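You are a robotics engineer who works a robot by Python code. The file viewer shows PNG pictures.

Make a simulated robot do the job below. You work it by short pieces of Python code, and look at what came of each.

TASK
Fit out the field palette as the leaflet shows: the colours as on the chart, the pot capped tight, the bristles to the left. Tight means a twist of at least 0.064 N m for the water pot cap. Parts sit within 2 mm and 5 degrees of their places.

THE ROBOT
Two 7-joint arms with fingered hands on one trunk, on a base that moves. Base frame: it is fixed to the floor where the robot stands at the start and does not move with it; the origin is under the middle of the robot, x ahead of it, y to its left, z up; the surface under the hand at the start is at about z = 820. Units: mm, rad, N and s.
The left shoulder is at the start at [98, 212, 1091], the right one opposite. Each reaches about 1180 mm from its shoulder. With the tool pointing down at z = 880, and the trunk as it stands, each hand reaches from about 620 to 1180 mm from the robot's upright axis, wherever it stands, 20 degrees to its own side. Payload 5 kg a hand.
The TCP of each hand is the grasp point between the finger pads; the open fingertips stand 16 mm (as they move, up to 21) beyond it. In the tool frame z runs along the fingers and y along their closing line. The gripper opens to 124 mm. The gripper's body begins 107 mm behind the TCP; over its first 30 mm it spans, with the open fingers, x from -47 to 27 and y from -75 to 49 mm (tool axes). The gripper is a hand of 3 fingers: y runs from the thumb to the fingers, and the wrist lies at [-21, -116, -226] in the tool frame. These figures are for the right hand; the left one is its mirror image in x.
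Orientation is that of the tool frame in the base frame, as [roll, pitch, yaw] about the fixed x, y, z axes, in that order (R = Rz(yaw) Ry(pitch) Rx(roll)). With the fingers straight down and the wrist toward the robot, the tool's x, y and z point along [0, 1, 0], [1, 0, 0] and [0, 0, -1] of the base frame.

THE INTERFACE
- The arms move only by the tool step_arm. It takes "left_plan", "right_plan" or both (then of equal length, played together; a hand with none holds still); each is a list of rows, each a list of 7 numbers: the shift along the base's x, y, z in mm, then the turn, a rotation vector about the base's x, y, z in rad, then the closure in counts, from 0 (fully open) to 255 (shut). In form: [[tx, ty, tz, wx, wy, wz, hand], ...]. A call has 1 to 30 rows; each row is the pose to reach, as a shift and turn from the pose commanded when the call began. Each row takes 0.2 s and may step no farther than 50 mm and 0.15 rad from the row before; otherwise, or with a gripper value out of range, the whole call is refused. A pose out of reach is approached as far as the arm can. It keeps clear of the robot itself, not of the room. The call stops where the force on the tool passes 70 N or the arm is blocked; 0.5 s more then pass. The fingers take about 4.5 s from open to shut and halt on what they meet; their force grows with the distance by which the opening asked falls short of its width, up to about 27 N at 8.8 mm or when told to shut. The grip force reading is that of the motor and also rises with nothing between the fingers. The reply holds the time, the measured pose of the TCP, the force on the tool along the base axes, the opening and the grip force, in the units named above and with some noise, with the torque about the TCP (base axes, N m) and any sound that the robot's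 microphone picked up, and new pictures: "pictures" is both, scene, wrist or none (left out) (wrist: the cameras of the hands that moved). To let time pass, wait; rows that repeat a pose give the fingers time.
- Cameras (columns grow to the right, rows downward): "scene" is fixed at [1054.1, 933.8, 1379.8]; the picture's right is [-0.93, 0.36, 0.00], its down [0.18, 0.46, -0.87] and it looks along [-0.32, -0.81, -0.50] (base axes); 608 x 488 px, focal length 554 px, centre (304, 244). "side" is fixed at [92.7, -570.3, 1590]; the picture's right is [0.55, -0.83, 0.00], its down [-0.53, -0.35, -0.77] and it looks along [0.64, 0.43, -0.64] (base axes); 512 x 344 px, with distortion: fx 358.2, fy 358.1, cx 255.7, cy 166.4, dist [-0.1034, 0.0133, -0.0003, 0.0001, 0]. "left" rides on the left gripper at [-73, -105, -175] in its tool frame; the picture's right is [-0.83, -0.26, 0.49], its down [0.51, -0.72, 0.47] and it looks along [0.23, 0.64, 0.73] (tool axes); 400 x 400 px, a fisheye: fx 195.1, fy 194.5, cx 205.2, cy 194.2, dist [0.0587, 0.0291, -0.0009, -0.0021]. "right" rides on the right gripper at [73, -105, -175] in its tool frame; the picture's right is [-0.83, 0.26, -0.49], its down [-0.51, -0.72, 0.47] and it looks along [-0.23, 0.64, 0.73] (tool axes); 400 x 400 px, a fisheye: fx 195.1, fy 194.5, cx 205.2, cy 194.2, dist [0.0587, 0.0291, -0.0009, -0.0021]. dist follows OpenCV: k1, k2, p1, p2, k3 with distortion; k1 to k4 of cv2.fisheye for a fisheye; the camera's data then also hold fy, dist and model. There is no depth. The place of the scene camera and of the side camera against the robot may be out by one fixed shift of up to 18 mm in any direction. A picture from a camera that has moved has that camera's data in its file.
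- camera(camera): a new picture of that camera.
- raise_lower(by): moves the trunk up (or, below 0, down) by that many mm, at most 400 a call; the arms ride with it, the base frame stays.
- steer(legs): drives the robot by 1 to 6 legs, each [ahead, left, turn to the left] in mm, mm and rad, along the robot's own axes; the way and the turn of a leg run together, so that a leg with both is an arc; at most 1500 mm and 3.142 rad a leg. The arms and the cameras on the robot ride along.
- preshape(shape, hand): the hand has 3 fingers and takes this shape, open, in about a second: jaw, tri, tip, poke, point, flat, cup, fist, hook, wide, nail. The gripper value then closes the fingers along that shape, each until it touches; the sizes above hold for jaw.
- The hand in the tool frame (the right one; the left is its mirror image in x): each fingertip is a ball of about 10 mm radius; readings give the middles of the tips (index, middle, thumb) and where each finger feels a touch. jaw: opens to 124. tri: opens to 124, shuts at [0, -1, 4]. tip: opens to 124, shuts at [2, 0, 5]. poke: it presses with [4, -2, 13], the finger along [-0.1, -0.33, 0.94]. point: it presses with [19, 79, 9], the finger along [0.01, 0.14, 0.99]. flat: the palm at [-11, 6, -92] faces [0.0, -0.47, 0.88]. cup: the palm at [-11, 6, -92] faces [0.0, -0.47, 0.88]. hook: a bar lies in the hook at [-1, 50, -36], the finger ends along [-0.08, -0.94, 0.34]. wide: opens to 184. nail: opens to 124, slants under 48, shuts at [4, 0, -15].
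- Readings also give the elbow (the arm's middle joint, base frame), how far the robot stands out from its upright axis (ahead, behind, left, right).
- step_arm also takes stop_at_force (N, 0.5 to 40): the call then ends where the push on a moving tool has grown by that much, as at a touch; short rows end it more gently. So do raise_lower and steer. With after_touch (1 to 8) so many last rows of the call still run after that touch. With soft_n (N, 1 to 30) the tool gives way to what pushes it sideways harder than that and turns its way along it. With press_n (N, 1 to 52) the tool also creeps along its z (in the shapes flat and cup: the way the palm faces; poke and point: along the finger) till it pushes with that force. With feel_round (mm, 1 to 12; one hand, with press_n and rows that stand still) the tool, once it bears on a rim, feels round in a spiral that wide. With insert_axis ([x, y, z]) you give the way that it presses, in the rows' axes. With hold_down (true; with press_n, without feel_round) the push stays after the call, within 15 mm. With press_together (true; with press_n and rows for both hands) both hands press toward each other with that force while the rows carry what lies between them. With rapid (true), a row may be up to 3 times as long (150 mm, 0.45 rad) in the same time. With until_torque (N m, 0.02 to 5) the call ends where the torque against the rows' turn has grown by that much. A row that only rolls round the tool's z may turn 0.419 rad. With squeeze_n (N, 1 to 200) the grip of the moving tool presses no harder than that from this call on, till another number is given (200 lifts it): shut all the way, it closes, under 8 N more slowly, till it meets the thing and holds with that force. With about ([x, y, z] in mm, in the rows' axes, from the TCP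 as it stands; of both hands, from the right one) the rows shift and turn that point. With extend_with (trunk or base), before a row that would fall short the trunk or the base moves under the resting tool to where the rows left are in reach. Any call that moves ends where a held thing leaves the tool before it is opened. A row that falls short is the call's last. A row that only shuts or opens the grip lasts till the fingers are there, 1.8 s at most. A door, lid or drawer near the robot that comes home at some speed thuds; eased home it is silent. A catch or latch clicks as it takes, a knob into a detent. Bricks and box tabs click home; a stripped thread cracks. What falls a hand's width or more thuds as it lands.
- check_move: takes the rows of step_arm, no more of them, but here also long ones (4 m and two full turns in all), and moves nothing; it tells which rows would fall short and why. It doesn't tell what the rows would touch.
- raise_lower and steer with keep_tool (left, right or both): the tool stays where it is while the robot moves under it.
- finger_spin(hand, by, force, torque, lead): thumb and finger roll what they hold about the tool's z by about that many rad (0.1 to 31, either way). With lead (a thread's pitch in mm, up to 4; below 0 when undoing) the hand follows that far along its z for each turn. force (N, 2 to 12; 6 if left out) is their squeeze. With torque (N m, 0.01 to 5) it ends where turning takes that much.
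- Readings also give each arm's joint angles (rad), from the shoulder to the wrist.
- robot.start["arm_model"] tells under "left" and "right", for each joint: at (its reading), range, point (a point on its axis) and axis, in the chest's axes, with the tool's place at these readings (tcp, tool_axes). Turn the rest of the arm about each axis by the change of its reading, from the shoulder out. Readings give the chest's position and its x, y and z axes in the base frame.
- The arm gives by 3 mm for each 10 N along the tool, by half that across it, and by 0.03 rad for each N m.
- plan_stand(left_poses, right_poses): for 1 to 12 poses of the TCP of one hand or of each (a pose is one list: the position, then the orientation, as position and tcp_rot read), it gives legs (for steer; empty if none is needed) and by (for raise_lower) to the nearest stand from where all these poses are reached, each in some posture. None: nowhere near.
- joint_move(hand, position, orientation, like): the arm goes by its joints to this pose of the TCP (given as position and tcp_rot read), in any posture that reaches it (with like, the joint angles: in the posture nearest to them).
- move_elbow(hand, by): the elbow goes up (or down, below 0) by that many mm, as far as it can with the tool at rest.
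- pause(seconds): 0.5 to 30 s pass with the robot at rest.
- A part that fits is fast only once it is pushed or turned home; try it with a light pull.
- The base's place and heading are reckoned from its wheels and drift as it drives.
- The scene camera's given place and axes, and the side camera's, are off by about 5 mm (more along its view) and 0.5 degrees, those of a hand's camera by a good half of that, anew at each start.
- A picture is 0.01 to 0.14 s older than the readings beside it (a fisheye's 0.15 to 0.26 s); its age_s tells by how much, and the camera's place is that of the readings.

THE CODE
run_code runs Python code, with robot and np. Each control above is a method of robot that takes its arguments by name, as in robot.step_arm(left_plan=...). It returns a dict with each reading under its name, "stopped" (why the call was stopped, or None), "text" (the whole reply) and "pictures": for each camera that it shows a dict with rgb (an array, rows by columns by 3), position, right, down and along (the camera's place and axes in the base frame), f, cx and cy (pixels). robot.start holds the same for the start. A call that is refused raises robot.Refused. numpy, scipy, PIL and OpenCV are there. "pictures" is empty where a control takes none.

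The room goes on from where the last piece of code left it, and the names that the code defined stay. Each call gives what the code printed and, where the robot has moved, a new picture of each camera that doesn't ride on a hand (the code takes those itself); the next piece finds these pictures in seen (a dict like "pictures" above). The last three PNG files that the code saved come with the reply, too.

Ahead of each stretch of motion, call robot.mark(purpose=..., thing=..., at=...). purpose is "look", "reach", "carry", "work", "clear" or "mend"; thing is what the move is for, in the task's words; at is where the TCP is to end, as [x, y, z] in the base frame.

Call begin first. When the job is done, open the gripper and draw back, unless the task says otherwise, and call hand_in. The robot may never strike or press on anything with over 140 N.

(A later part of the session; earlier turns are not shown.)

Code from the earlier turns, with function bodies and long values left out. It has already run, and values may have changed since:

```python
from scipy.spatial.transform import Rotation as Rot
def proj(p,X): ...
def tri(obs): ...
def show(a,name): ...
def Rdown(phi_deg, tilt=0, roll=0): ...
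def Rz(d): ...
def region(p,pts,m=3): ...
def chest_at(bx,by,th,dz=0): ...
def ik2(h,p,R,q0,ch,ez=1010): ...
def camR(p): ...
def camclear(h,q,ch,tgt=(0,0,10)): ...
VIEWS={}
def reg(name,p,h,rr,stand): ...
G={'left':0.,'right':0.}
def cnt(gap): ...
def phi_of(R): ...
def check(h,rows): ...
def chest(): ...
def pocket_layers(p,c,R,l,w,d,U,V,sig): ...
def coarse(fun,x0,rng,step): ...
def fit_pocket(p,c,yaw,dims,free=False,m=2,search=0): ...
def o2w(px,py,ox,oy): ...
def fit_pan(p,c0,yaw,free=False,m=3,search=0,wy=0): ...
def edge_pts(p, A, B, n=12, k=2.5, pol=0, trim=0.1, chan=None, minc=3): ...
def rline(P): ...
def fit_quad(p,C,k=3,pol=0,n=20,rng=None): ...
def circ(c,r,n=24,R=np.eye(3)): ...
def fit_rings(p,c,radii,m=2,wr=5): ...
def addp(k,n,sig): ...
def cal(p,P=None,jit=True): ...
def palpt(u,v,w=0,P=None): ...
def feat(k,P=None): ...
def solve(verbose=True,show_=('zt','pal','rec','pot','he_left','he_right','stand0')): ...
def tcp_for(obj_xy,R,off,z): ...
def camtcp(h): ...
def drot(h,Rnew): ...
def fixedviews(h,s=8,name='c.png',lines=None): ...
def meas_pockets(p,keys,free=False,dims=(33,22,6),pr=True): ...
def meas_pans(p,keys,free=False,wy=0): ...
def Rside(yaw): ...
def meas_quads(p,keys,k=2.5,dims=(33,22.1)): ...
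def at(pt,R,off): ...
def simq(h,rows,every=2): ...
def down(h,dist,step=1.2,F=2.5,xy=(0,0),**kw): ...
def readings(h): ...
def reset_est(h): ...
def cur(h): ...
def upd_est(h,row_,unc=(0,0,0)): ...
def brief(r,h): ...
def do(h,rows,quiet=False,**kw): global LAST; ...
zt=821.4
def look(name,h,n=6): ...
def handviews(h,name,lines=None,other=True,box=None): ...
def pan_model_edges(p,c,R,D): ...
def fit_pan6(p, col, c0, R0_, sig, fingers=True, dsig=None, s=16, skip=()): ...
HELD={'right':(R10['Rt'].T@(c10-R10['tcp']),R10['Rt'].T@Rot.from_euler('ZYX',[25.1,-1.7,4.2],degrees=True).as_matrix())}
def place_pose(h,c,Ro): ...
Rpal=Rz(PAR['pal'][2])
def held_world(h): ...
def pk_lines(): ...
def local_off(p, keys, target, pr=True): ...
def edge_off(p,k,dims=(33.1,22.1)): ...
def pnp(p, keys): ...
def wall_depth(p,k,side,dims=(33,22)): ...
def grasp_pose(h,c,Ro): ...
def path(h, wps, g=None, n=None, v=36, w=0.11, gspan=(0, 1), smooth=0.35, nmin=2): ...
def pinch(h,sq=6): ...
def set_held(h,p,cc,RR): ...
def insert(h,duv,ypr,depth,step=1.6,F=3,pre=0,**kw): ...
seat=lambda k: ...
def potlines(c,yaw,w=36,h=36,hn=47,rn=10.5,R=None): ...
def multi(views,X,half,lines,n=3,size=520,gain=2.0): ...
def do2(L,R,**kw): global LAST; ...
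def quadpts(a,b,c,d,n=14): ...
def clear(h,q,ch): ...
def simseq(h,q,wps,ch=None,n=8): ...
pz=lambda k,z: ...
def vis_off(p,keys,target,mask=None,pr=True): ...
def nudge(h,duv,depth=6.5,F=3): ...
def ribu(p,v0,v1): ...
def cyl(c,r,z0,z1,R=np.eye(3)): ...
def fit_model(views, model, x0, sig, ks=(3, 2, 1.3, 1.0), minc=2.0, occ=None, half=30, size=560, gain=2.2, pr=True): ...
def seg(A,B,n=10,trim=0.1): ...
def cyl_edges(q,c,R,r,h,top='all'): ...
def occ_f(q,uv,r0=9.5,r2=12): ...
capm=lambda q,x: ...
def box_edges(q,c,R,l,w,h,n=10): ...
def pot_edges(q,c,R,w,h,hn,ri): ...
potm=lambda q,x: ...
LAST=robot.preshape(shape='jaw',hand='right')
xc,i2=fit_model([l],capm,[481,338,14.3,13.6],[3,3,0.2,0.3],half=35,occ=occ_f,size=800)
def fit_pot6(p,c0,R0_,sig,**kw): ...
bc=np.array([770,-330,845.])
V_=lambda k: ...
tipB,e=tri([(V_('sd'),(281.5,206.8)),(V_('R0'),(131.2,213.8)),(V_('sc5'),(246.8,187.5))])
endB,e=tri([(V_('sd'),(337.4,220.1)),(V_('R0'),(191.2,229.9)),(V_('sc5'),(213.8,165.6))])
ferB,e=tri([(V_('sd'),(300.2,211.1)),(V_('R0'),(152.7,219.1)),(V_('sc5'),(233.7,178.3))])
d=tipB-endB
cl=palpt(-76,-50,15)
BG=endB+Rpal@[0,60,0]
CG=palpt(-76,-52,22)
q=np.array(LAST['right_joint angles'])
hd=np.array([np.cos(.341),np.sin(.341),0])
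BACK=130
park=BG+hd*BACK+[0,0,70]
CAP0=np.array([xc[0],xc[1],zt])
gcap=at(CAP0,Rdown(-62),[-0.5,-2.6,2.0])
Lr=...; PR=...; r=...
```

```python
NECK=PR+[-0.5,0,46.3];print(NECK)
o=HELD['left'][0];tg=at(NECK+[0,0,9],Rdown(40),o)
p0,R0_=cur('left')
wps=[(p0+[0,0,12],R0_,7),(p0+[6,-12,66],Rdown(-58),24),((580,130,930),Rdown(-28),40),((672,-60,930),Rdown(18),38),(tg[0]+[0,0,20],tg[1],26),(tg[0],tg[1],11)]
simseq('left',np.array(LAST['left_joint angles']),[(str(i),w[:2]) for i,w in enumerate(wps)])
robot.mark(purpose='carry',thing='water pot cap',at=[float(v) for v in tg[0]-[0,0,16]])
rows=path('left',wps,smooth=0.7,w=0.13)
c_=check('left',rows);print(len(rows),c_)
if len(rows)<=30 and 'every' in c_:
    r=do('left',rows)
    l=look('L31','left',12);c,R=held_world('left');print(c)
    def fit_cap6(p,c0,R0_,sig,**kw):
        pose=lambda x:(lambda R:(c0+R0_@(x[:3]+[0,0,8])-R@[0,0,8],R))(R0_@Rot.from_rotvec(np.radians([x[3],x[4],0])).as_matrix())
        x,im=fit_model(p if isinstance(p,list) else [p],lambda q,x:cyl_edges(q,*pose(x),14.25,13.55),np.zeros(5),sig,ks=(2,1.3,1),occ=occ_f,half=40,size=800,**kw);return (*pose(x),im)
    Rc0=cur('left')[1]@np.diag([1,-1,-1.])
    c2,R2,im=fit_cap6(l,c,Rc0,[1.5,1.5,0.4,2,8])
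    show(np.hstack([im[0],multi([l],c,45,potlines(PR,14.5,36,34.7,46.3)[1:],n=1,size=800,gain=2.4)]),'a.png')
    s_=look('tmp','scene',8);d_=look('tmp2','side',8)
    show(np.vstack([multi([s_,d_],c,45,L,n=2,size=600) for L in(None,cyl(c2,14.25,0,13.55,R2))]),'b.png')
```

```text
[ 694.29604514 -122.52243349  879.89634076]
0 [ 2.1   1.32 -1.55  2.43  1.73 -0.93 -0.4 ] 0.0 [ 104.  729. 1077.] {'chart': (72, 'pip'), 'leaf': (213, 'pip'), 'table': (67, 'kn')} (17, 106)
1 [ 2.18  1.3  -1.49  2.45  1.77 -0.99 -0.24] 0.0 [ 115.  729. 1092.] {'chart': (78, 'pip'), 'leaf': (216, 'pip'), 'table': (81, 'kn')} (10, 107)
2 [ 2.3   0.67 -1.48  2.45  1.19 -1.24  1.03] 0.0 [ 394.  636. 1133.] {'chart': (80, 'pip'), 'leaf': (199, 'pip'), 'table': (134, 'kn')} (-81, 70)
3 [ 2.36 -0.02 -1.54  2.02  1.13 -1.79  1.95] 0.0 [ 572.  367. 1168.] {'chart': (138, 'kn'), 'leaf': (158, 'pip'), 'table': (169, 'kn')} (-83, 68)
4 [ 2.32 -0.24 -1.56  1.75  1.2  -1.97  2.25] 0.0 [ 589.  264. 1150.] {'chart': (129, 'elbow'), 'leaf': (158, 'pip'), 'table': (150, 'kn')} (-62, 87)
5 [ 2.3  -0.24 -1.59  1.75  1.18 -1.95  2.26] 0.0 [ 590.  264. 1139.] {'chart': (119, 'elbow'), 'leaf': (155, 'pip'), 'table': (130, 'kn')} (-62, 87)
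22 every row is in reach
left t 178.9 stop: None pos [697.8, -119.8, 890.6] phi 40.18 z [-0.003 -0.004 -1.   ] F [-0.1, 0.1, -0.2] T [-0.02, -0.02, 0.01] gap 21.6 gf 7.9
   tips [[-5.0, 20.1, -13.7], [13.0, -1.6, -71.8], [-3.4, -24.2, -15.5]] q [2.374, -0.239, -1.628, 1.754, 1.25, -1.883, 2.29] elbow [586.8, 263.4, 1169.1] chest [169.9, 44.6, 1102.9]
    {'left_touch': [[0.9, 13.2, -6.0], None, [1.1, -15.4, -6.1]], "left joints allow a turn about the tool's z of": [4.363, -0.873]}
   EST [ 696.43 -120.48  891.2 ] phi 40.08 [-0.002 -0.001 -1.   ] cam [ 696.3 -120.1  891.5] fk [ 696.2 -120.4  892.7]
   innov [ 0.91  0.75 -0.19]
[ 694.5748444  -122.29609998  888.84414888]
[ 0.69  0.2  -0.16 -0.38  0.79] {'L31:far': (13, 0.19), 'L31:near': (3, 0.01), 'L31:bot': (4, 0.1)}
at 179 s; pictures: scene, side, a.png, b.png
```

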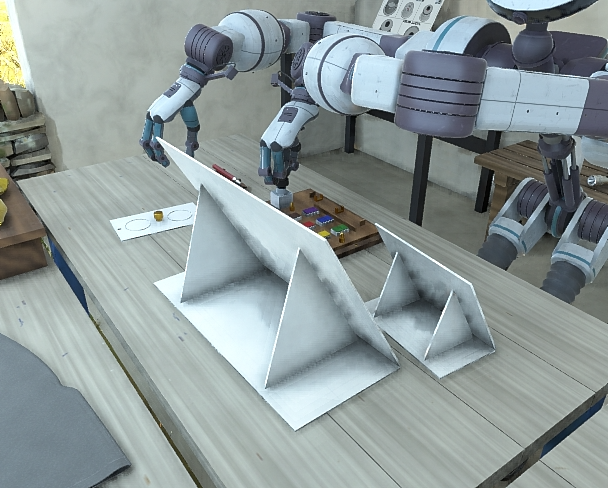

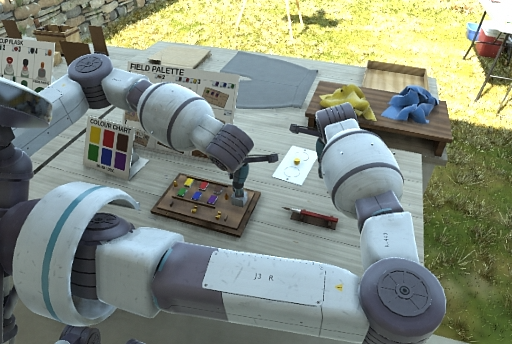

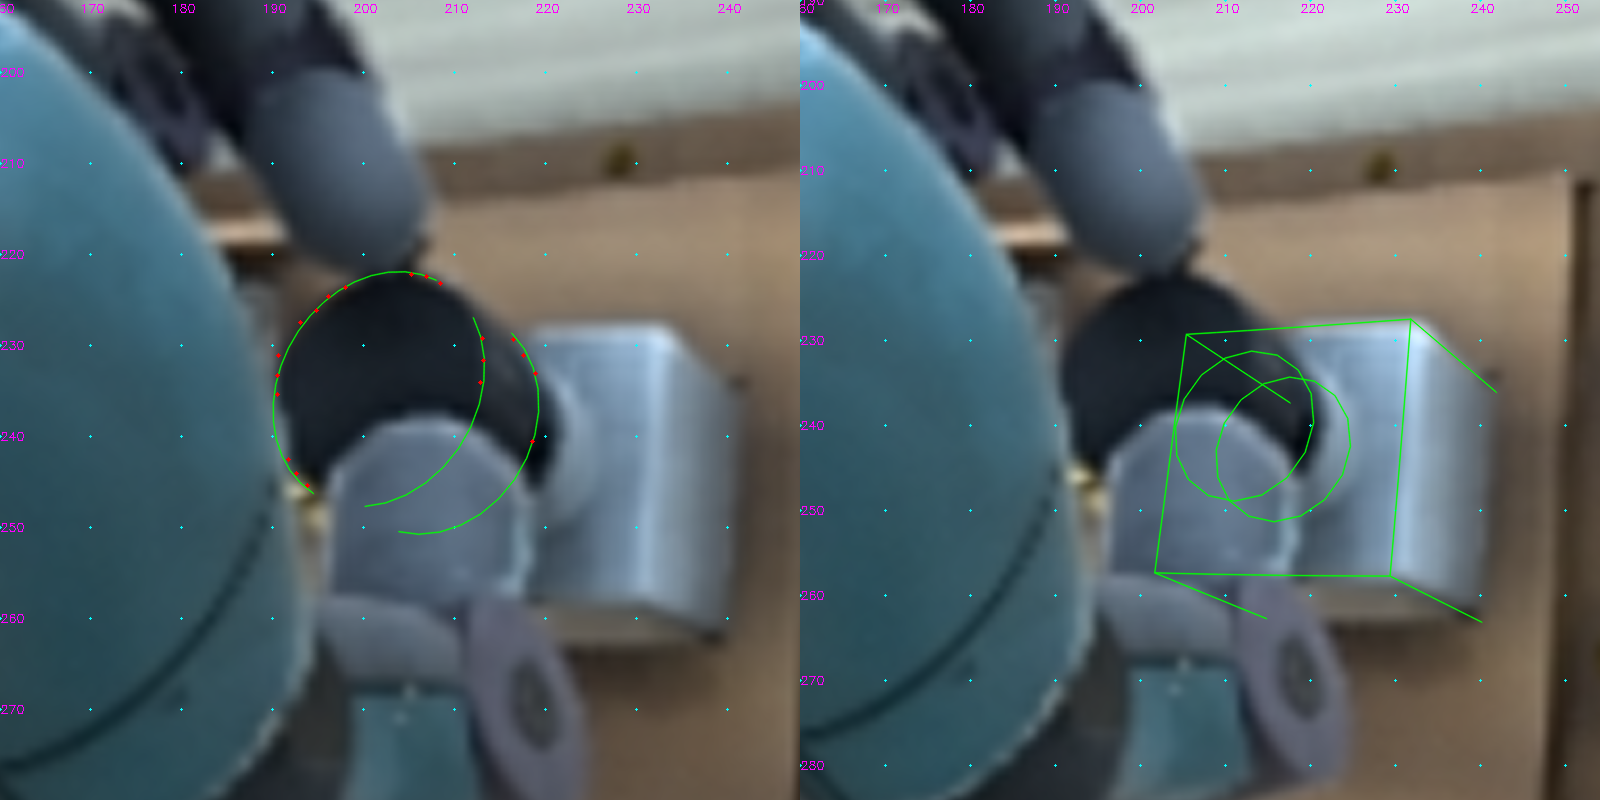

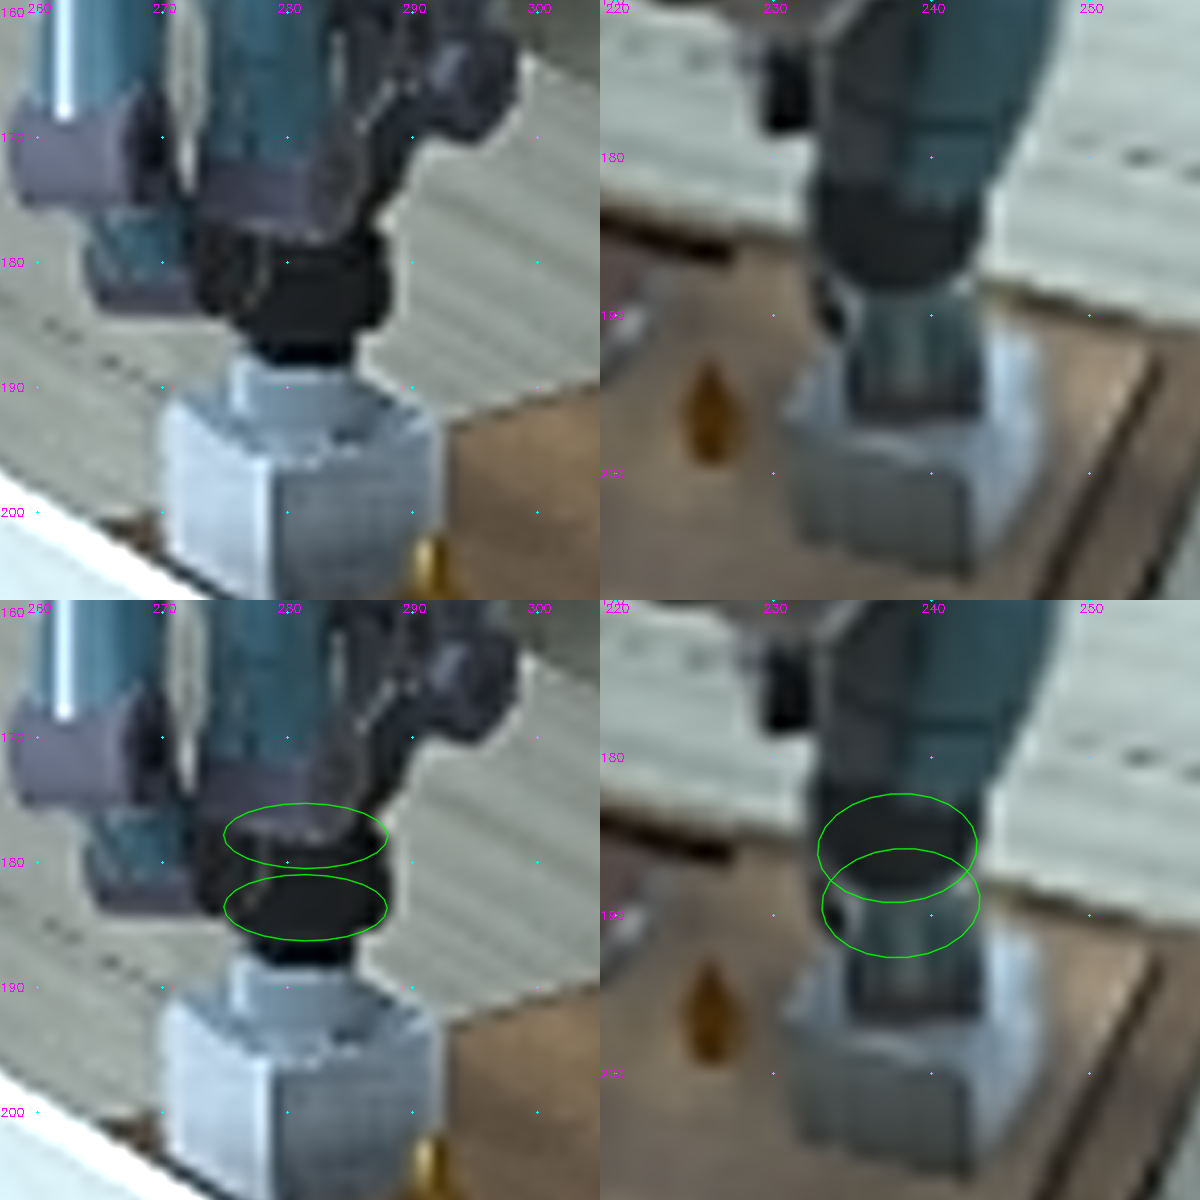

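```python
def potrec(q,x):
    c=np.array([x[0],x[1],839.8]);E=box_edges(q,c,Rz(x[2]),x[3],x[3],x[4],14)
    return E
def occ_cap(q,uv):
    c,R=held_world('left');o=occ_f(q,uv,9.5,13.5)
    for z in(0,7,13): o|=np.linalg.norm(uv-proj(q,c+[0,0,z]),axis=1)<14.5
    o|=(uv[:,1]>257)&(uv[:,0]<225)
    return o
xq,im=fit_model([VIEWS['L31']],potrec,[694.8,-122.5,14.5,36,28.5],[2,2,2,0.3,0.6],ks=(2,1.3,1),occ=occ_cap,half=40,size=800)
xs,im2=fit_model([VIEWS['sc6'],VIEWS['sd6']],potrec,[694.8,-122.5,14.5,36,28.5],[2,2,2,0.3,0.6],ks=(1,0.8),half=40,size=400)
show(np.hstack([im[0],np.vstack(im2)]),'a.png');print(c2)
```

```text
[ 694.33 -124.15   16.25   35.95   30.67] {'L31:t0': (6, -0.07), 'L31:v0': (8, 0.08), 'L31:t2': (2, -0.67), 'L31:b2': (7, -0.14), 'L31:t3': (14, 0.22), 'L31:b3': (14, -0.22), 'L31:v3': (8, -0.3)}
[ 694.72 -122.87   13.61   36.32   28.69] {'sc6:t0': (11, 0.31), 'sc6:b0': (12, -0.11), 'sc6:v0': (8, -0.08), 'sc6:t1': (14, -0.09), 'sc6:b1': (12, -0.11), 'sc6:v1': (8, 0.3), 'sc6:t2': (9, -0.32), 'sc6:v2': (8, 0.09), 'sc6:t3': (11, 0.08), 'sd6:t0': (9, 0.08), 'sd6:v0': (4, 0.3), 'sd6:t1': (14, -0.22), 'sd6:t2': (14, -0.03), 'sd6:b2': (14, -0.2), 'sd6:v2': (8, 0.01), 'sd6:t3': (14, 0.01), 'sd6:b3': (14, -0.05), 'sd6:v3': (8, -0.21)}
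[ 694.08911    -121.94232446  888.68259212]
at 179 s; pictures: a.png
```

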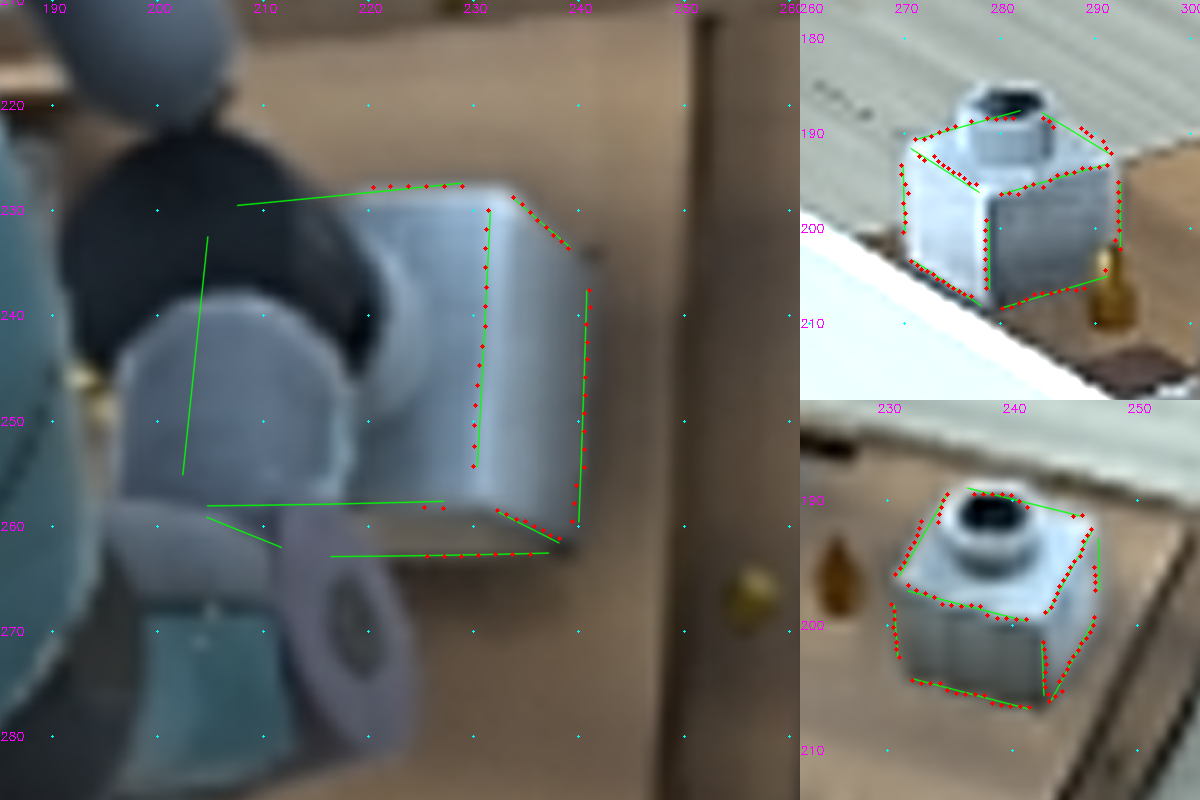

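```python
set_held('left',VIEWS['L31'],(c2+held_world('left')[0])/2+[-0.1,0.1,0],np.eye(3))
r=down('left',21,step=2.1,F=3,xy=(0.4,-1.5))
l=look('L32','left',12);c,R=held_world('left');print(c)
c2,R2,im=fit_cap6(l,c,cur('left')[1]@np.diag([1,-1,-1.]),[1.5,1.5,0.4,2,8])
s_=look('tmp','scene',8)
show(np.hstack([im[0],multi([s_],c,45,None,n=1,size=800)]),'a.png')
```

```text
left t 181.1 stop: stopped in row 9 (left hand): the force on the tool changed by as much as was asked; the commanded pose now lies on the row's line, as far along as the tool got pos [697.8, -122.7, 877.6] phi 40.18 z [-0.003 -0.004 -1.   ] F [-0.7, -1.1, 1.1] T [-0.06, 0.05, 0.03] gap 21.3 gf 7.8
   tips [[-5.7, 19.5, -13.2], [13.0, -1.6, -71.8], [-2.2, -24.0, -15.6]] q [2.354, -0.244, -1.644, 1.751, 1.232, -1.876, 2.295] elbow [590.2, 261.9, 1158.2] chest [170.0, 44.6, 1102.8]
    {'left_touch': [[0.5, 13.5, -5.7], None, [1.8, -17.0, -6.0]], "left joints allow a turn about the tool's z of": [4.363, -0.873], 'stopped in row 9 (left hand)': "the force on the tool changed by as much as was asked; the commanded pose now lies on the row's line, as far along as the tool got"}
   EST [ 696.94 -122.16  877.4 ] phi 40.13 [-0.002 -0.003 -1.   ] cam [ 696.6 -122.5  877.2] fk [ 696.7 -121.9  878.6]
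   innov [ 0.39 -0.61  7.2 ]
[ 694.74531482 -123.7010206   874.96289821]
[ 0.36  0.25 -0.13  0.49 -0.68] {'L32:far': (13, 0.02), 'L32:near': (4, -0.01), 'L32:bot': (7, 0.09)}
at 181 s; pictures: scene, side, a.png
```

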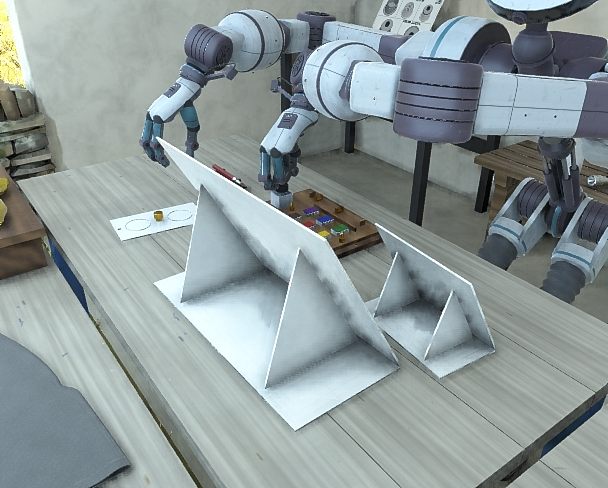

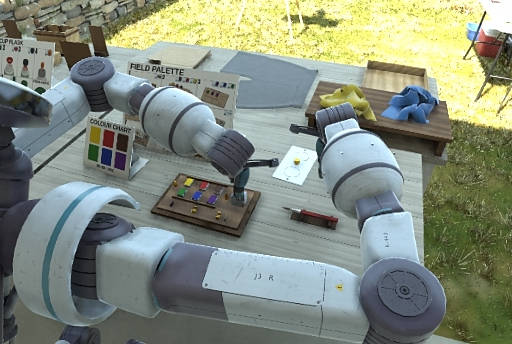

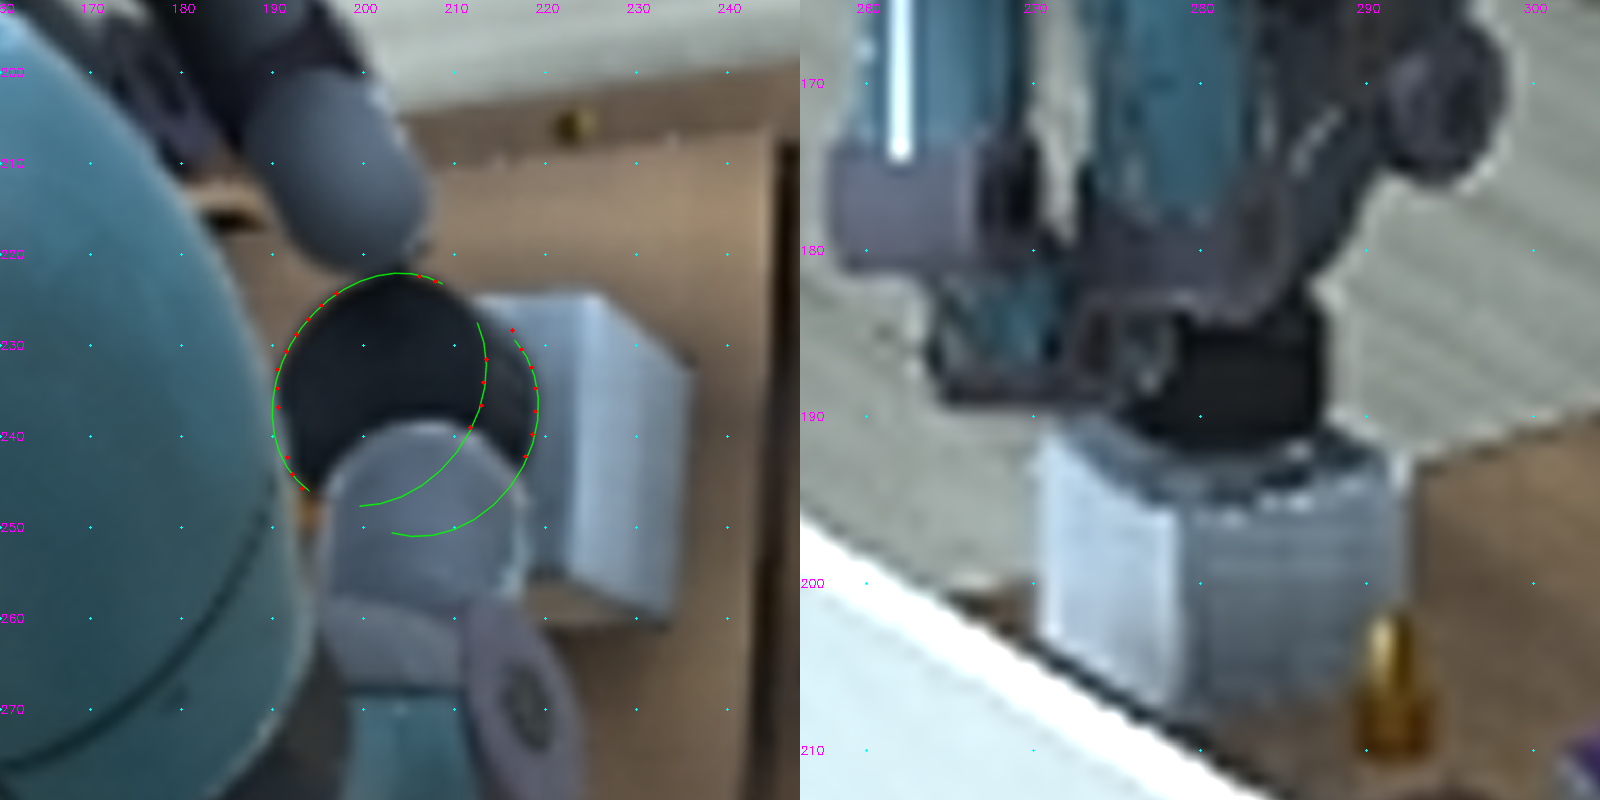

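```python
p0,R0_=cur('left')
simseq('left',np.array(LAST['left_joint angles']),[(str(a),(p0,Rdown(a))) for a in(0,-40,-80,-112)])
OC=np.array([0.5,-2.1,0])
def turn_rows(h,ang,step=0.14,g=None,dz=0,oc=OC):
    n=int(np.ceil(abs(ang)/step));arm=cur(h)[1]@oc;rows=[]
    for i in range(n):
        a=ang*(i+1)/n;d=arm-Rz(np.degrees(a))@arm
        rows.append([d[0],d[1],dz*(i+1)/n,0,0,a,G[h] if g is None else g])
    return rows
robot.mark(purpose='work',thing='water pot cap',at=[float(v) for v in p0])
r=do('left',turn_rows('left',-np.radians(152)),press_n=3,until_torque=0.1,squeeze_n=10)
print(r['text'])
l=look('L33','left',12);c,R=held_world('left');print(c)
c2,R2,im=fit_cap6(l,c,cur('left')[1]@np.diag([1,-1,-1.]),[1.5,1.5,0.4,2,8])
s_=look('tmp','scene',8);d_=look('tmp2','side',8)
show(np.hstack([im[0],multi([s_,d_],c,45,None,n=1,size=400)]),'a.png')
```

```text
0 [ 2.38 -0.08 -1.67  1.93  1.05 -1.48  1.73] 0.0 [ 578.  337. 1172.] {'chart': (142, 'elbow'), 'leaf': (150, 'pip'), 'table': (116, 'kn')} (-100, 38)
-40 [ 2.34  0.06 -1.67  1.94  1.14 -1.03  1.  ] 0.0 [ 562.  404. 1157.] {'chart': (106, 'fa'), 'leaf': (171, 'pip'), 'table': (116, 'kn')} (-82, 69)
-80 [ 2.23  0.09 -1.58  1.77  1.64 -0.92 -0.07] 0.0 [ 562.  418. 1106.] {'chart': (65, 'fa'), 'leaf': (153, 'fa'), 'table': (116, 'kn')} (-6, 107)
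-112 [ 2.12 -0.   -1.46  1.57  1.94 -1.2  -0.8 ] 0.0 [ 574.  377. 1059.] {'chart': (45, 'fa0'), 'leaf': (115, 'fa'), 'table': (116, 'kn')} (60, 88)
left t 185.3 stop: None pos [694.3, -123.9, 876.5] phi -111.66 z [ 0.001 -0.003 -1.   ] F [-1.0, 0.4, 2.4] T [0.02, 0.01, -0.02] gap 21.4 gf 9.7
   tips [[-5.2, 20.7, -14.1], [13.0, -1.6, -71.8], [-3.4, -24.5, -16.2]] q [2.096, 0.0, -1.44, 1.583, 1.909, -1.218, -0.777] elbow [571.4, 376.6, 1046.6] chest [170.3, 44.4, 1102.8]
    {'left_touch': [[0.0, 13.4, -5.9], None, [-0.9, -16.6, -5.4]], "left joints allow a turn about the tool's z of": [1.571, -3.491]}
   EST [ 693.83 -124.67  875.55] phi -111.72 [ 0.001 -0.004 -1.   ] cam [ 693.8 -124.   874.6] fk [ 693.7 -123.7  876.6]
   innov [ 0.26  0.94 -1.85]
clock: 185.3
left_position: [694.3, -123.9, 876.5]
left_tcp_rot: [3.139, -0.002, -0.378]
left_wrist_force: [-1.0, 0.4, 2.4]
left_torque: [0.02, 0.01, -0.02]
left_finger_gap: 21.4
left_gripper_force: 9.7
left_shape: nail
left_fingertips: [[-5.2, 20.7, -14.1], [13.0, -1.6, -71.8], [-3.4, -24.5, -16.2]]
left_touch: [[0.0, 13.4, -5.9], -, [-0.9, -16.6, -5.4]]
left_joint angles: [2.096, 0.0, -1.44, 1.583, 1.909, -1.218, -0.777]
left_elbow: [571.4, 376.6, 1046.6]
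right_position: [891.2, -294.6, 914.6]
right_tcp_rot: [-3.141, -0.01, 1.824]
right_wrist_force: [0.4, -0.7, 0.1]
right_torque: [-0.02, 0.03, -0.01]
right_finger_gap: 41.0
right_gripper_force: 0.1
right_shape: jaw
right_fingertips: [[9.1, 29.9, 5.0], [-15.9, 29.8, 4.8], [0.7, -31.9, 3.9]]
right_joint angles: [1.726, 1.649, -1.018, 1.984, 1.344, -1.049, 0.513]
right_elbow: [423.3, -599.4, 1109.0]
left joints allow a turn about the tool's z of: [1.571, -3.491]
trunk travel left (down, up): [-280.0, 284.0]
robot x, y, heading: [92.4, 17.4, 0.341]
stands out: [722.0, 297.0, 277.0, 767.0]
chest position: [170.3, 44.4, 1102.8]
chest axes: [[0.7617, 0.2745, -0.5869], [-0.3388, 0.9409, 0.0003], [0.5523, 0.1986, 0.8097]]
[ 695.04359371 -122.29004804  873.09829342]
[-0.68 -0.04 -0.19  1.9  -1.56] {'L33:far': (17, 0.05), 'L33:near': (3, 0.2), 'L33:bot': (7, 0.11)}
at 185 s; pictures: scene, side, a.png
```

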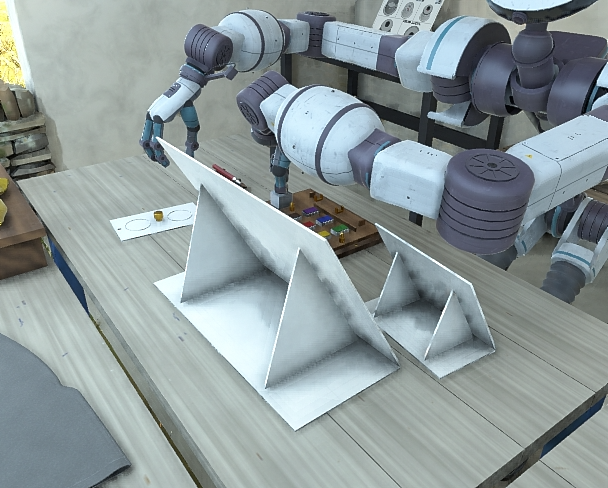

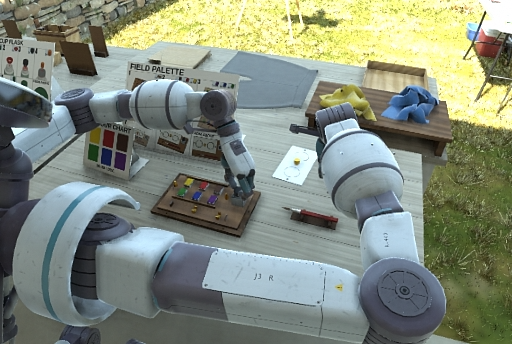

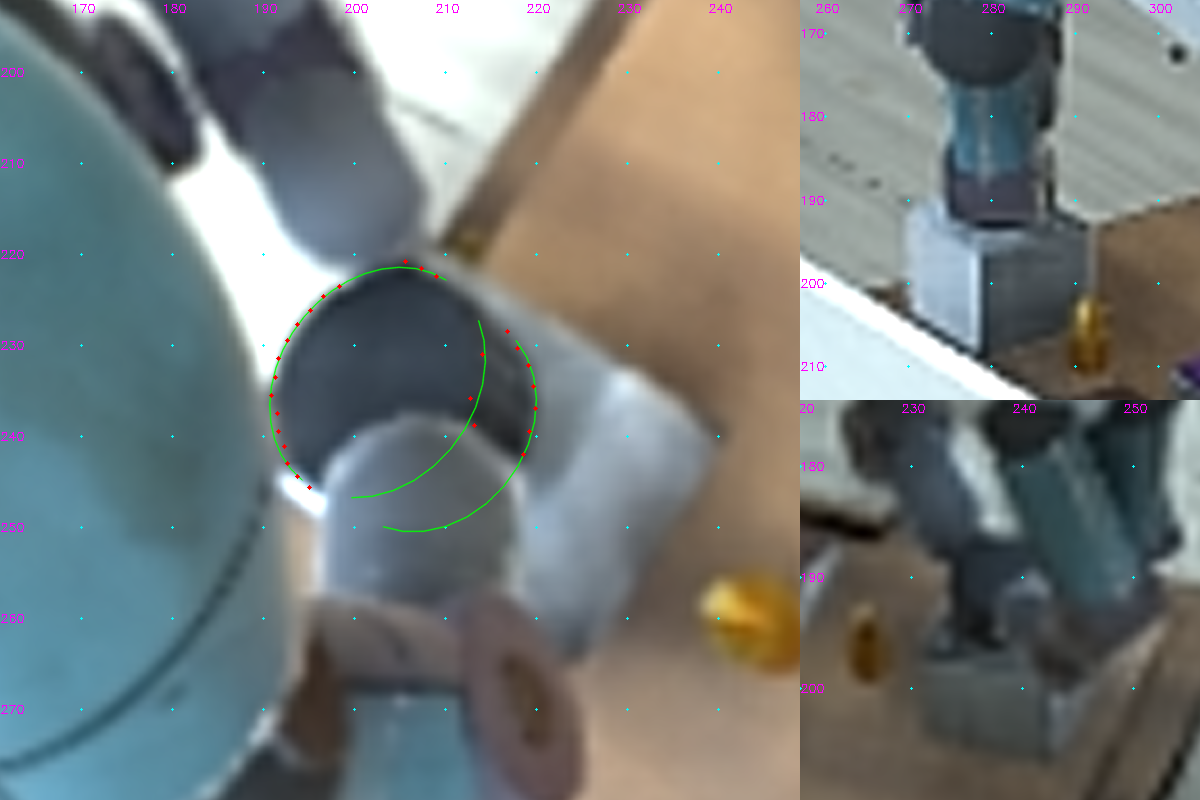

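```python
def regrip(ang):
    p0,R0_=cur('left');arm=R0_@OC;n=int(np.ceil(ang/0.3));g=cnt(35);up=0.8
    rows=[[0,0,up,0,0,0,g]]
    r=do('left',[[0,0,0,0,0,0,g],[arm[0],arm[1],up,0,0,0,g]]+[[arm[0],arm[1],up,*(-R0_[:,2]*ang*(i+1)/n),g] for i in range(n)]+[[*((arm-Rz(np.degrees(ang))@arm)[:2]),up,*(-R0_[:,2]*ang),g]])
    return r
r=regrip(np.radians(155))
l=look('L34','left',12);c,R=held_world('left');print(c)
c2,R2,im=fit_cap6(l,np.r_[c[:2],873.2],cur('left')[1]@np.diag([1,-1,-1.]),[2.5,2.5,0.4,1,1]);print(c2,cur('left')[1].T@(c2-cur('left')[0]))
s_=look('tmp','scene',8);d_=look('tmp2','side',8)
show(np.hstack([im[0],multi([s_,d_],c,45,None,n=1,size=400)]),'a.png')
simseq('left',np.array(LAST['left_joint angles']),[(str(a),(cur('left')[0],Rdown(a))) for a in(0,-40,-80,-112)])
```

```text
left t 189.4 stop: None pos [697.5, -122.0, 876.1] phi 43.10 z [ 0.    -0.004 -1.   ] F [-0.3, -0.2, -0.2] T [0.03, 0.0, 0.02] gap 34.1 gf 0.0
   tips [[-4.3, 27.4, -13.9], [13.5, -3.9, -56.3], [-2.8, -27.7, -15.7]] q [2.321, -0.251, -1.627, 1.737, 1.22, -1.927, 2.328] elbow [591.1, 258.4, 1143.9] chest [170.1, 44.2, 1102.5]
    {"left joints allow a turn about the tool's z of": [4.363, -0.873]}
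   EST [ 697.03 -121.98  875.84] phi 43.18 [ 0.001 -0.004 -1.   ] cam [ 697.2 -123.1  874.6] fk [ 696.6 -120.6  876.9]
   innov [ 0.4  -0.74 -1.01]
[ 694.92241277 -123.63940366  873.39885146]
[-1.17  1.24  0.   -0.32  0.04] {'L34:far': (19, 0.01), 'L34:near': (1, 0.06), 'L34:bot': (8, -0.0)}
[ 694.85256666 -125.31666743  873.20994865] [-0.93559601 -3.8644832   2.63928847]
0 [ 2.35 -0.08 -1.66  1.93  1.04 -1.5   1.72] 0.0 [ 579.  338. 1161.] {'chart': (128, 'elbow'), 'leaf': (148, 'pip'), 'table': (115, 'kn')} (-99, 40)
-40 [ 2.32  0.06 -1.65  1.94  1.13 -1.05  0.99] 0.0 [ 563.  406. 1148.] {'chart': (101, 'fa'), 'leaf': (170, 'pip'), 'table': (115, 'kn')} (-81, 70)
-80 [ 2.21  0.09 -1.57  1.77  1.63 -0.93 -0.07] 0.0 [ 562.  418. 1099.] {'chart': (61, 'fa'), 'leaf': (151, 'fa'), 'table': (115, 'kn')} (-5, 107)
-112 [ 2.11 -0.   -1.46  1.57  1.93 -1.21 -0.8 ] 0.0 [ 574.  377. 1054.] {'chart': (41, 'fa0'), 'leaf': (114, 'fa'), 'table': (115, 'kn')} (60, 88)
at 189 s; pictures: scene, side, a.png
```

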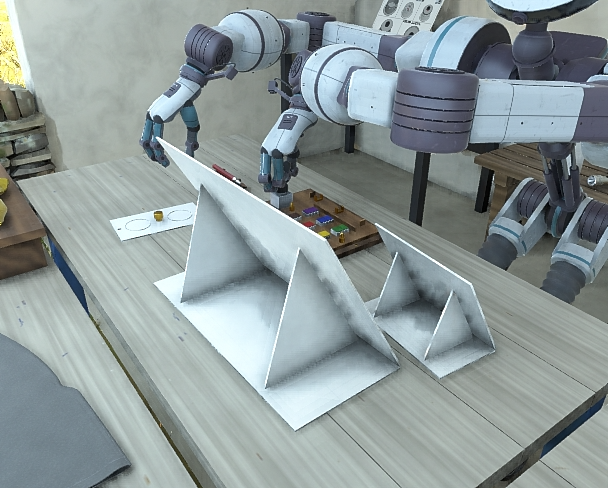

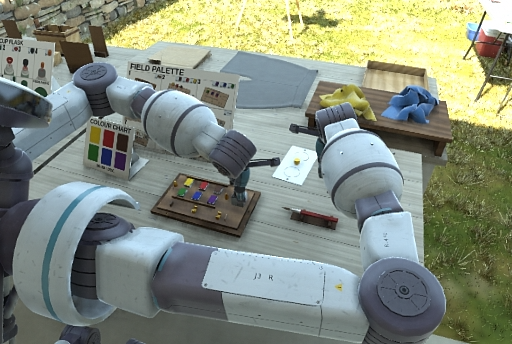

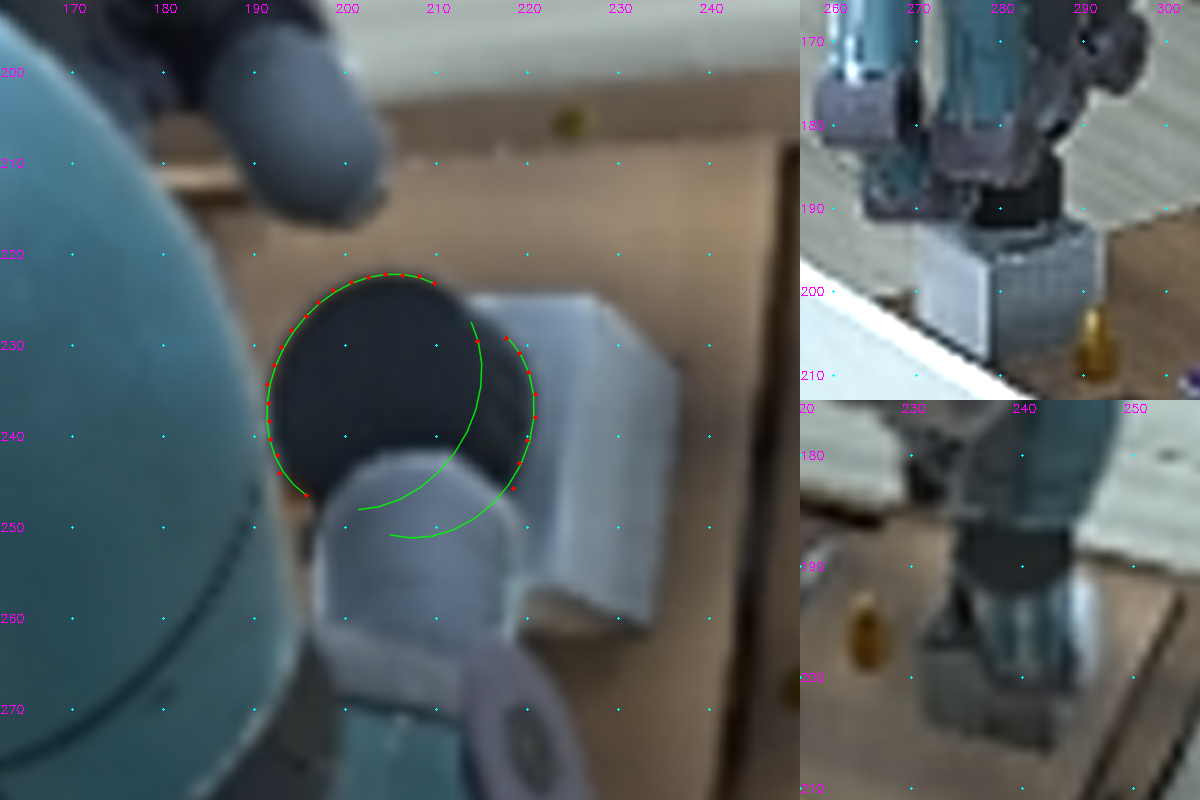

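```python
def stroke(c2,ang,tq=0.1,sq=10):
    p0,R0_=cur('left');o=R0_.T@(c2-p0);d=R0_@[o[0]+0.1,o[1]+2.8,0]
    r=do('left',[[d[0],d[1],0,0,0,0,cnt(30)],[d[0],d[1],0,0,0,0,255]],squeeze_n=sq)
    t=r.get('left_touch')
    if not(t and t[0] and t[2]): print('no grip');return r
    r=do('left',turn_rows('left',-np.radians(ang)),press_n=3,until_torque=tq,squeeze_n=sq)
    print([x for x in r['text'].split('\n') if 'sound' in x or 'stop' in x or 'heard' in x]);return r
def capviews(name,z=None):
    l=look(name,'left',12);c,R=held_world('left')
    if z: c[2]=z
    c2,R2,im=fit_cap6(l,c,cur('left')[1]@np.diag([1,-1,-1.]),[2.5,2.5,0.4,1,1]);print(c2,cur('left')[1].T@(c2-cur('left')[0]))
    s_=look('tmp','scene',8);d_=look('tmp2','side',8)
    show(np.hstack([im[0],multi([s_,d_],c,45,None,n=1,size=400)]),'a.png');return c2
r=stroke(c2,152);c2=capviews('L35')
```

```text
left t 191.0 stop: None pos [697.4, -122.2, 876.6] phi 43.10 z [ 0.    -0.004 -1.   ] F [0.0, 0.2, 0.7] T [-0.02, 0.04, 0.03] gap 22.0 gf 10.6
   tips [[-4.7, 19.5, -14.1], [13.0, -5.6, -62.6], [-3.6, -24.0, -15.2]] q [2.321, -0.253, -1.627, 1.737, 1.22, -1.927, 2.328] elbow [590.3, 257.1, 1145.7] chest [170.0, 44.7, 1102.5]
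    {'left_touch': [[1.6, 13.1, -6.6], None, [-0.1, -16.6, -6.7]], "left joints allow a turn about the tool's z of": [4.363, -0.873]}
   EST [ 696.9  -123.2   875.83] phi 43.11 [ 0.001 -0.004 -1.   ] cam [ 697.1 -123.2  875. ] fk [ 695.9 -121.7  876.8]
   innov [ 0.43  0.62 -0.03]
left t 195.2 stop: None pos [694.7, -124.8, 875.3] phi -109.02 z [-0.001  0.002 -1.   ] F [-0.7, 3.5, 5.0] T [0.11, -0.01, 0.03] gap 21.7 gf 9.8
   tips [[-4.7, 19.5, -14.1], [13.4, -2.2, -70.3], [-3.6, -24.0, -15.2]] q [2.091, 0.003, -1.435, 1.595, 1.878, -1.206, -0.719] elbow [572.2, 375.5, 1044.4] chest [170.1, 44.9, 1102.5]
    {'left_touch': [[0.8, 13.2, -7.4], None, [0.2, -15.7, -6.9]], "left joints allow a turn about the tool's z of": [1.745, -3.491]}
   EST [ 693.87 -125.82  874.37] phi -109.02 [-0.002  0.003 -1.   ] cam [ 693.  -124.1  873.4] fk [ 694.1 -125.1  876.4]
   innov [-0.02  1.64 -1.46]
[]
[-0.14 -0.17 -0.36  0.77  1.85] {'L35:far': (15, 0.12), 'L35:near': (4, 0.48), 'L35:bot': (7, 0.11)}
[ 694.56332632 -123.29852718  871.56947822] [-0.1593255  -2.60231932  2.80281264]
at 195 s; pictures: scene, side, a.png
```

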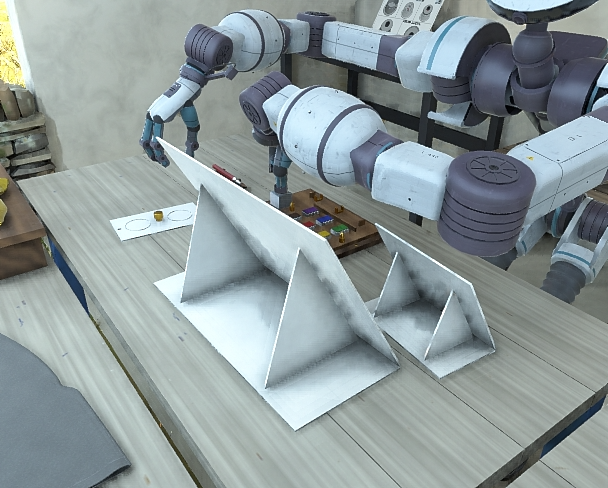

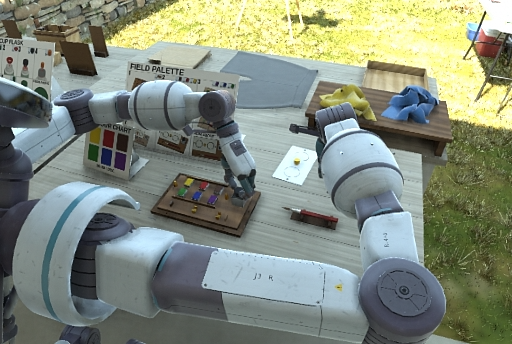

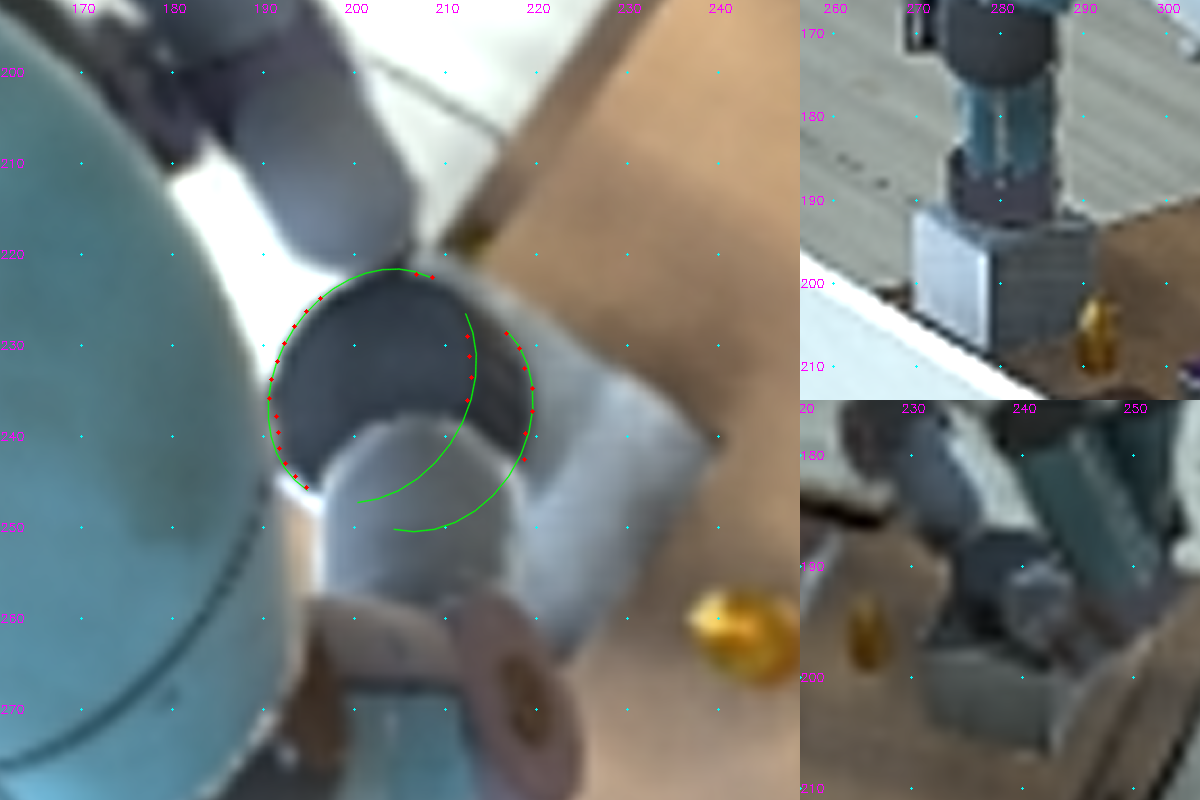

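```python
OC[:]=[1.1,-1.4,0]
def regrip(ang,sh=(0,0),up=1.6):
    p0,R0_=cur('left');a0=R0_@OC;arm=a0+[sh[0],sh[1],0];n=int(np.ceil(ang/0.3));g=cnt(34)
    return do('left',[[0,0,0,0,0,0,g],[arm[0],arm[1],up,0,0,0,g]]+[[arm[0],arm[1],up,*(-R0_[:,2]*ang*(i+1)/n),g] for i in range(n)]+[[*((arm-Rz(np.degrees(ang))@a0)[:2]),up,*(-R0_[:,2]*ang),g]])
r=regrip(np.radians(150),(0,1.0));c2=capviews('L36',871.6)
simseq('left',np.array(LAST['left_joint angles']),[(str(a),(cur('left')[0],Rdown(a))) for a in(0,-40,-80,-108)])
o=cur('left')[1].T@(c2-cur('left')[0])
if not r['stopped'] and np.hypot(o[0],o[1]+2.8)<3:
    r=stroke(c2,148);c2=capviews('L37')
```

```text
left t 199.3 stop: None pos [697.1, -122.3, 876.4] phi 41.09 z [-0.005 -0.    -1.   ] F [0.4, 0.0, -0.3] T [0.0, -0.02, 0.04] gap 33.7 gf 0.1
   tips [[-4.3, 27.0, -14.4], [13.1, -4.1, -56.4], [-2.1, -28.5, -17.0]] q [2.358, -0.253, -1.655, 1.74, 1.241, -1.876, 2.309] elbow [586.8, 255.9, 1161.7] chest [170.1, 45.1, 1103.3]
    {"left joints allow a turn about the tool's z of": [4.363, -0.873]}
   EST [ 697.16 -123.56  875.81] phi 41.00 [-0.003  0.002 -1.   ] cam [ 697.3 -122.7  874.9] fk [ 697.5 -122.6  875. ]
   innov [ 0.06  1.29 -0.3 ]
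[ 1.05 -0.78  0.04 -0.32 -0.24] {'L36:far': (15, -0.01), 'L36:near': (6, -0.12), 'L36:bot': (7, -0.03)}
[ 694.88676937 -123.76649039  871.6459067 ] [ 1.31990249 -1.84301921  4.17358424]
0 [ 2.38 -0.09 -1.68  1.92  1.06 -1.47  1.74] 0.0 [ 578.  335. 1175.] {'chart': (143, 'elbow'), 'leaf': (149, 'pip'), 'table': (114, 'kn')} (-100, 37)
-40 [ 2.35  0.06 -1.68  1.93  1.14 -1.02  1.01] 0.0 [ 563.  402. 1160.] {'chart': (107, 'fa'), 'leaf': (172, 'pip'), 'table': (115, 'kn')} (-82, 68)
-80 [ 2.23  0.08 -1.59  1.77  1.65 -0.91 -0.07] 0.0 [ 563.  416. 1108.] {'chart': (65, 'fa'), 'leaf': (154, 'fa'), 'table': (115, 'kn')} (-6, 107)
-108 [ 2.13  0.01 -1.48  1.6   1.92 -1.16 -0.72] 0.0 [ 573.  383. 1064.] {'chart': (48, 'fa0'), 'leaf': (118, 'fa'), 'table': (115, 'kn')} (53, 93)
left t 201.0 stop: None pos [697.4, -121.9, 877.3] phi 41.09 z [-0.002 -0.002 -1.   ] F [0.2, 0.2, 1.3] T [-0.04, 0.03, -0.01] gap 21.3 gf 10.4
   tips [[-4.7, 19.4, -14.2], [12.8, -4.8, -64.0], [-2.6, -24.3, -15.5]] q [2.356, -0.25, -1.653, 1.745, 1.239, -1.878, 2.311] elbow [586.6, 258.9, 1160.2] chest [169.9, 44.7, 1103.4]
    {'left_touch': [[1.1, 12.7, -6.2], None, [1.3, -16.1, -5.5]], "left joints allow a turn about the tool's z of": [4.363, -0.873]}
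   EST [ 697.03 -121.91  875.8 ] phi 41.01 [-0.003  0.001 -1.   ] cam [ 697.6 -122.4  874.3] fk [ 696.6 -121.6  875.2]
   innov [ 0.58 -0.31 -0.04]
left t 205.4 stop: None pos [693.6, -123.5, 874.6] phi -107.02 z [ 0.004 -0.004 -1.   ] F [1.5, -0.9, 3.6] T [-0.02, -0.01, 0.03] gap 21.3 gf 9.9
   tips [[-4.7, 19.4, -14.2], [13.6, -3.2, -70.1], [-2.6, -24.3, -15.5]] q [2.11, 0.021, -1.461, 1.616, 1.881, -1.159, -0.689] elbow [573.2, 383.7, 1054.8] chest [169.7, 44.6, 1103.4]
    {'left_touch': [[0.7, 12.9, -6.8], None, [1.3, -15.3, -6.1]], "left joints allow a turn about the tool's z of": [1.745, -3.316]}
   EST [ 693.76 -123.06  874.19] phi -107.08 [ 0.003 -0.005 -1.   ] cam [ 693.5 -123.1  873.8] fk [ 694.2 -122.6  874.3]
   innov [-0.26 -0.29 -1.61]
[]
[-1.13 -0.12 -0.2   0.91  0.38] {'L37:far': (16, 0.09), 'L37:near': (3, 0.2), 'L37:bot': (7, 0.09)}
[ 693.6483521  -120.23188426  871.5293112 ] [-0.94360169 -2.67833415  2.64636325]
at 206 s; pictures: scene, side, a.png
```

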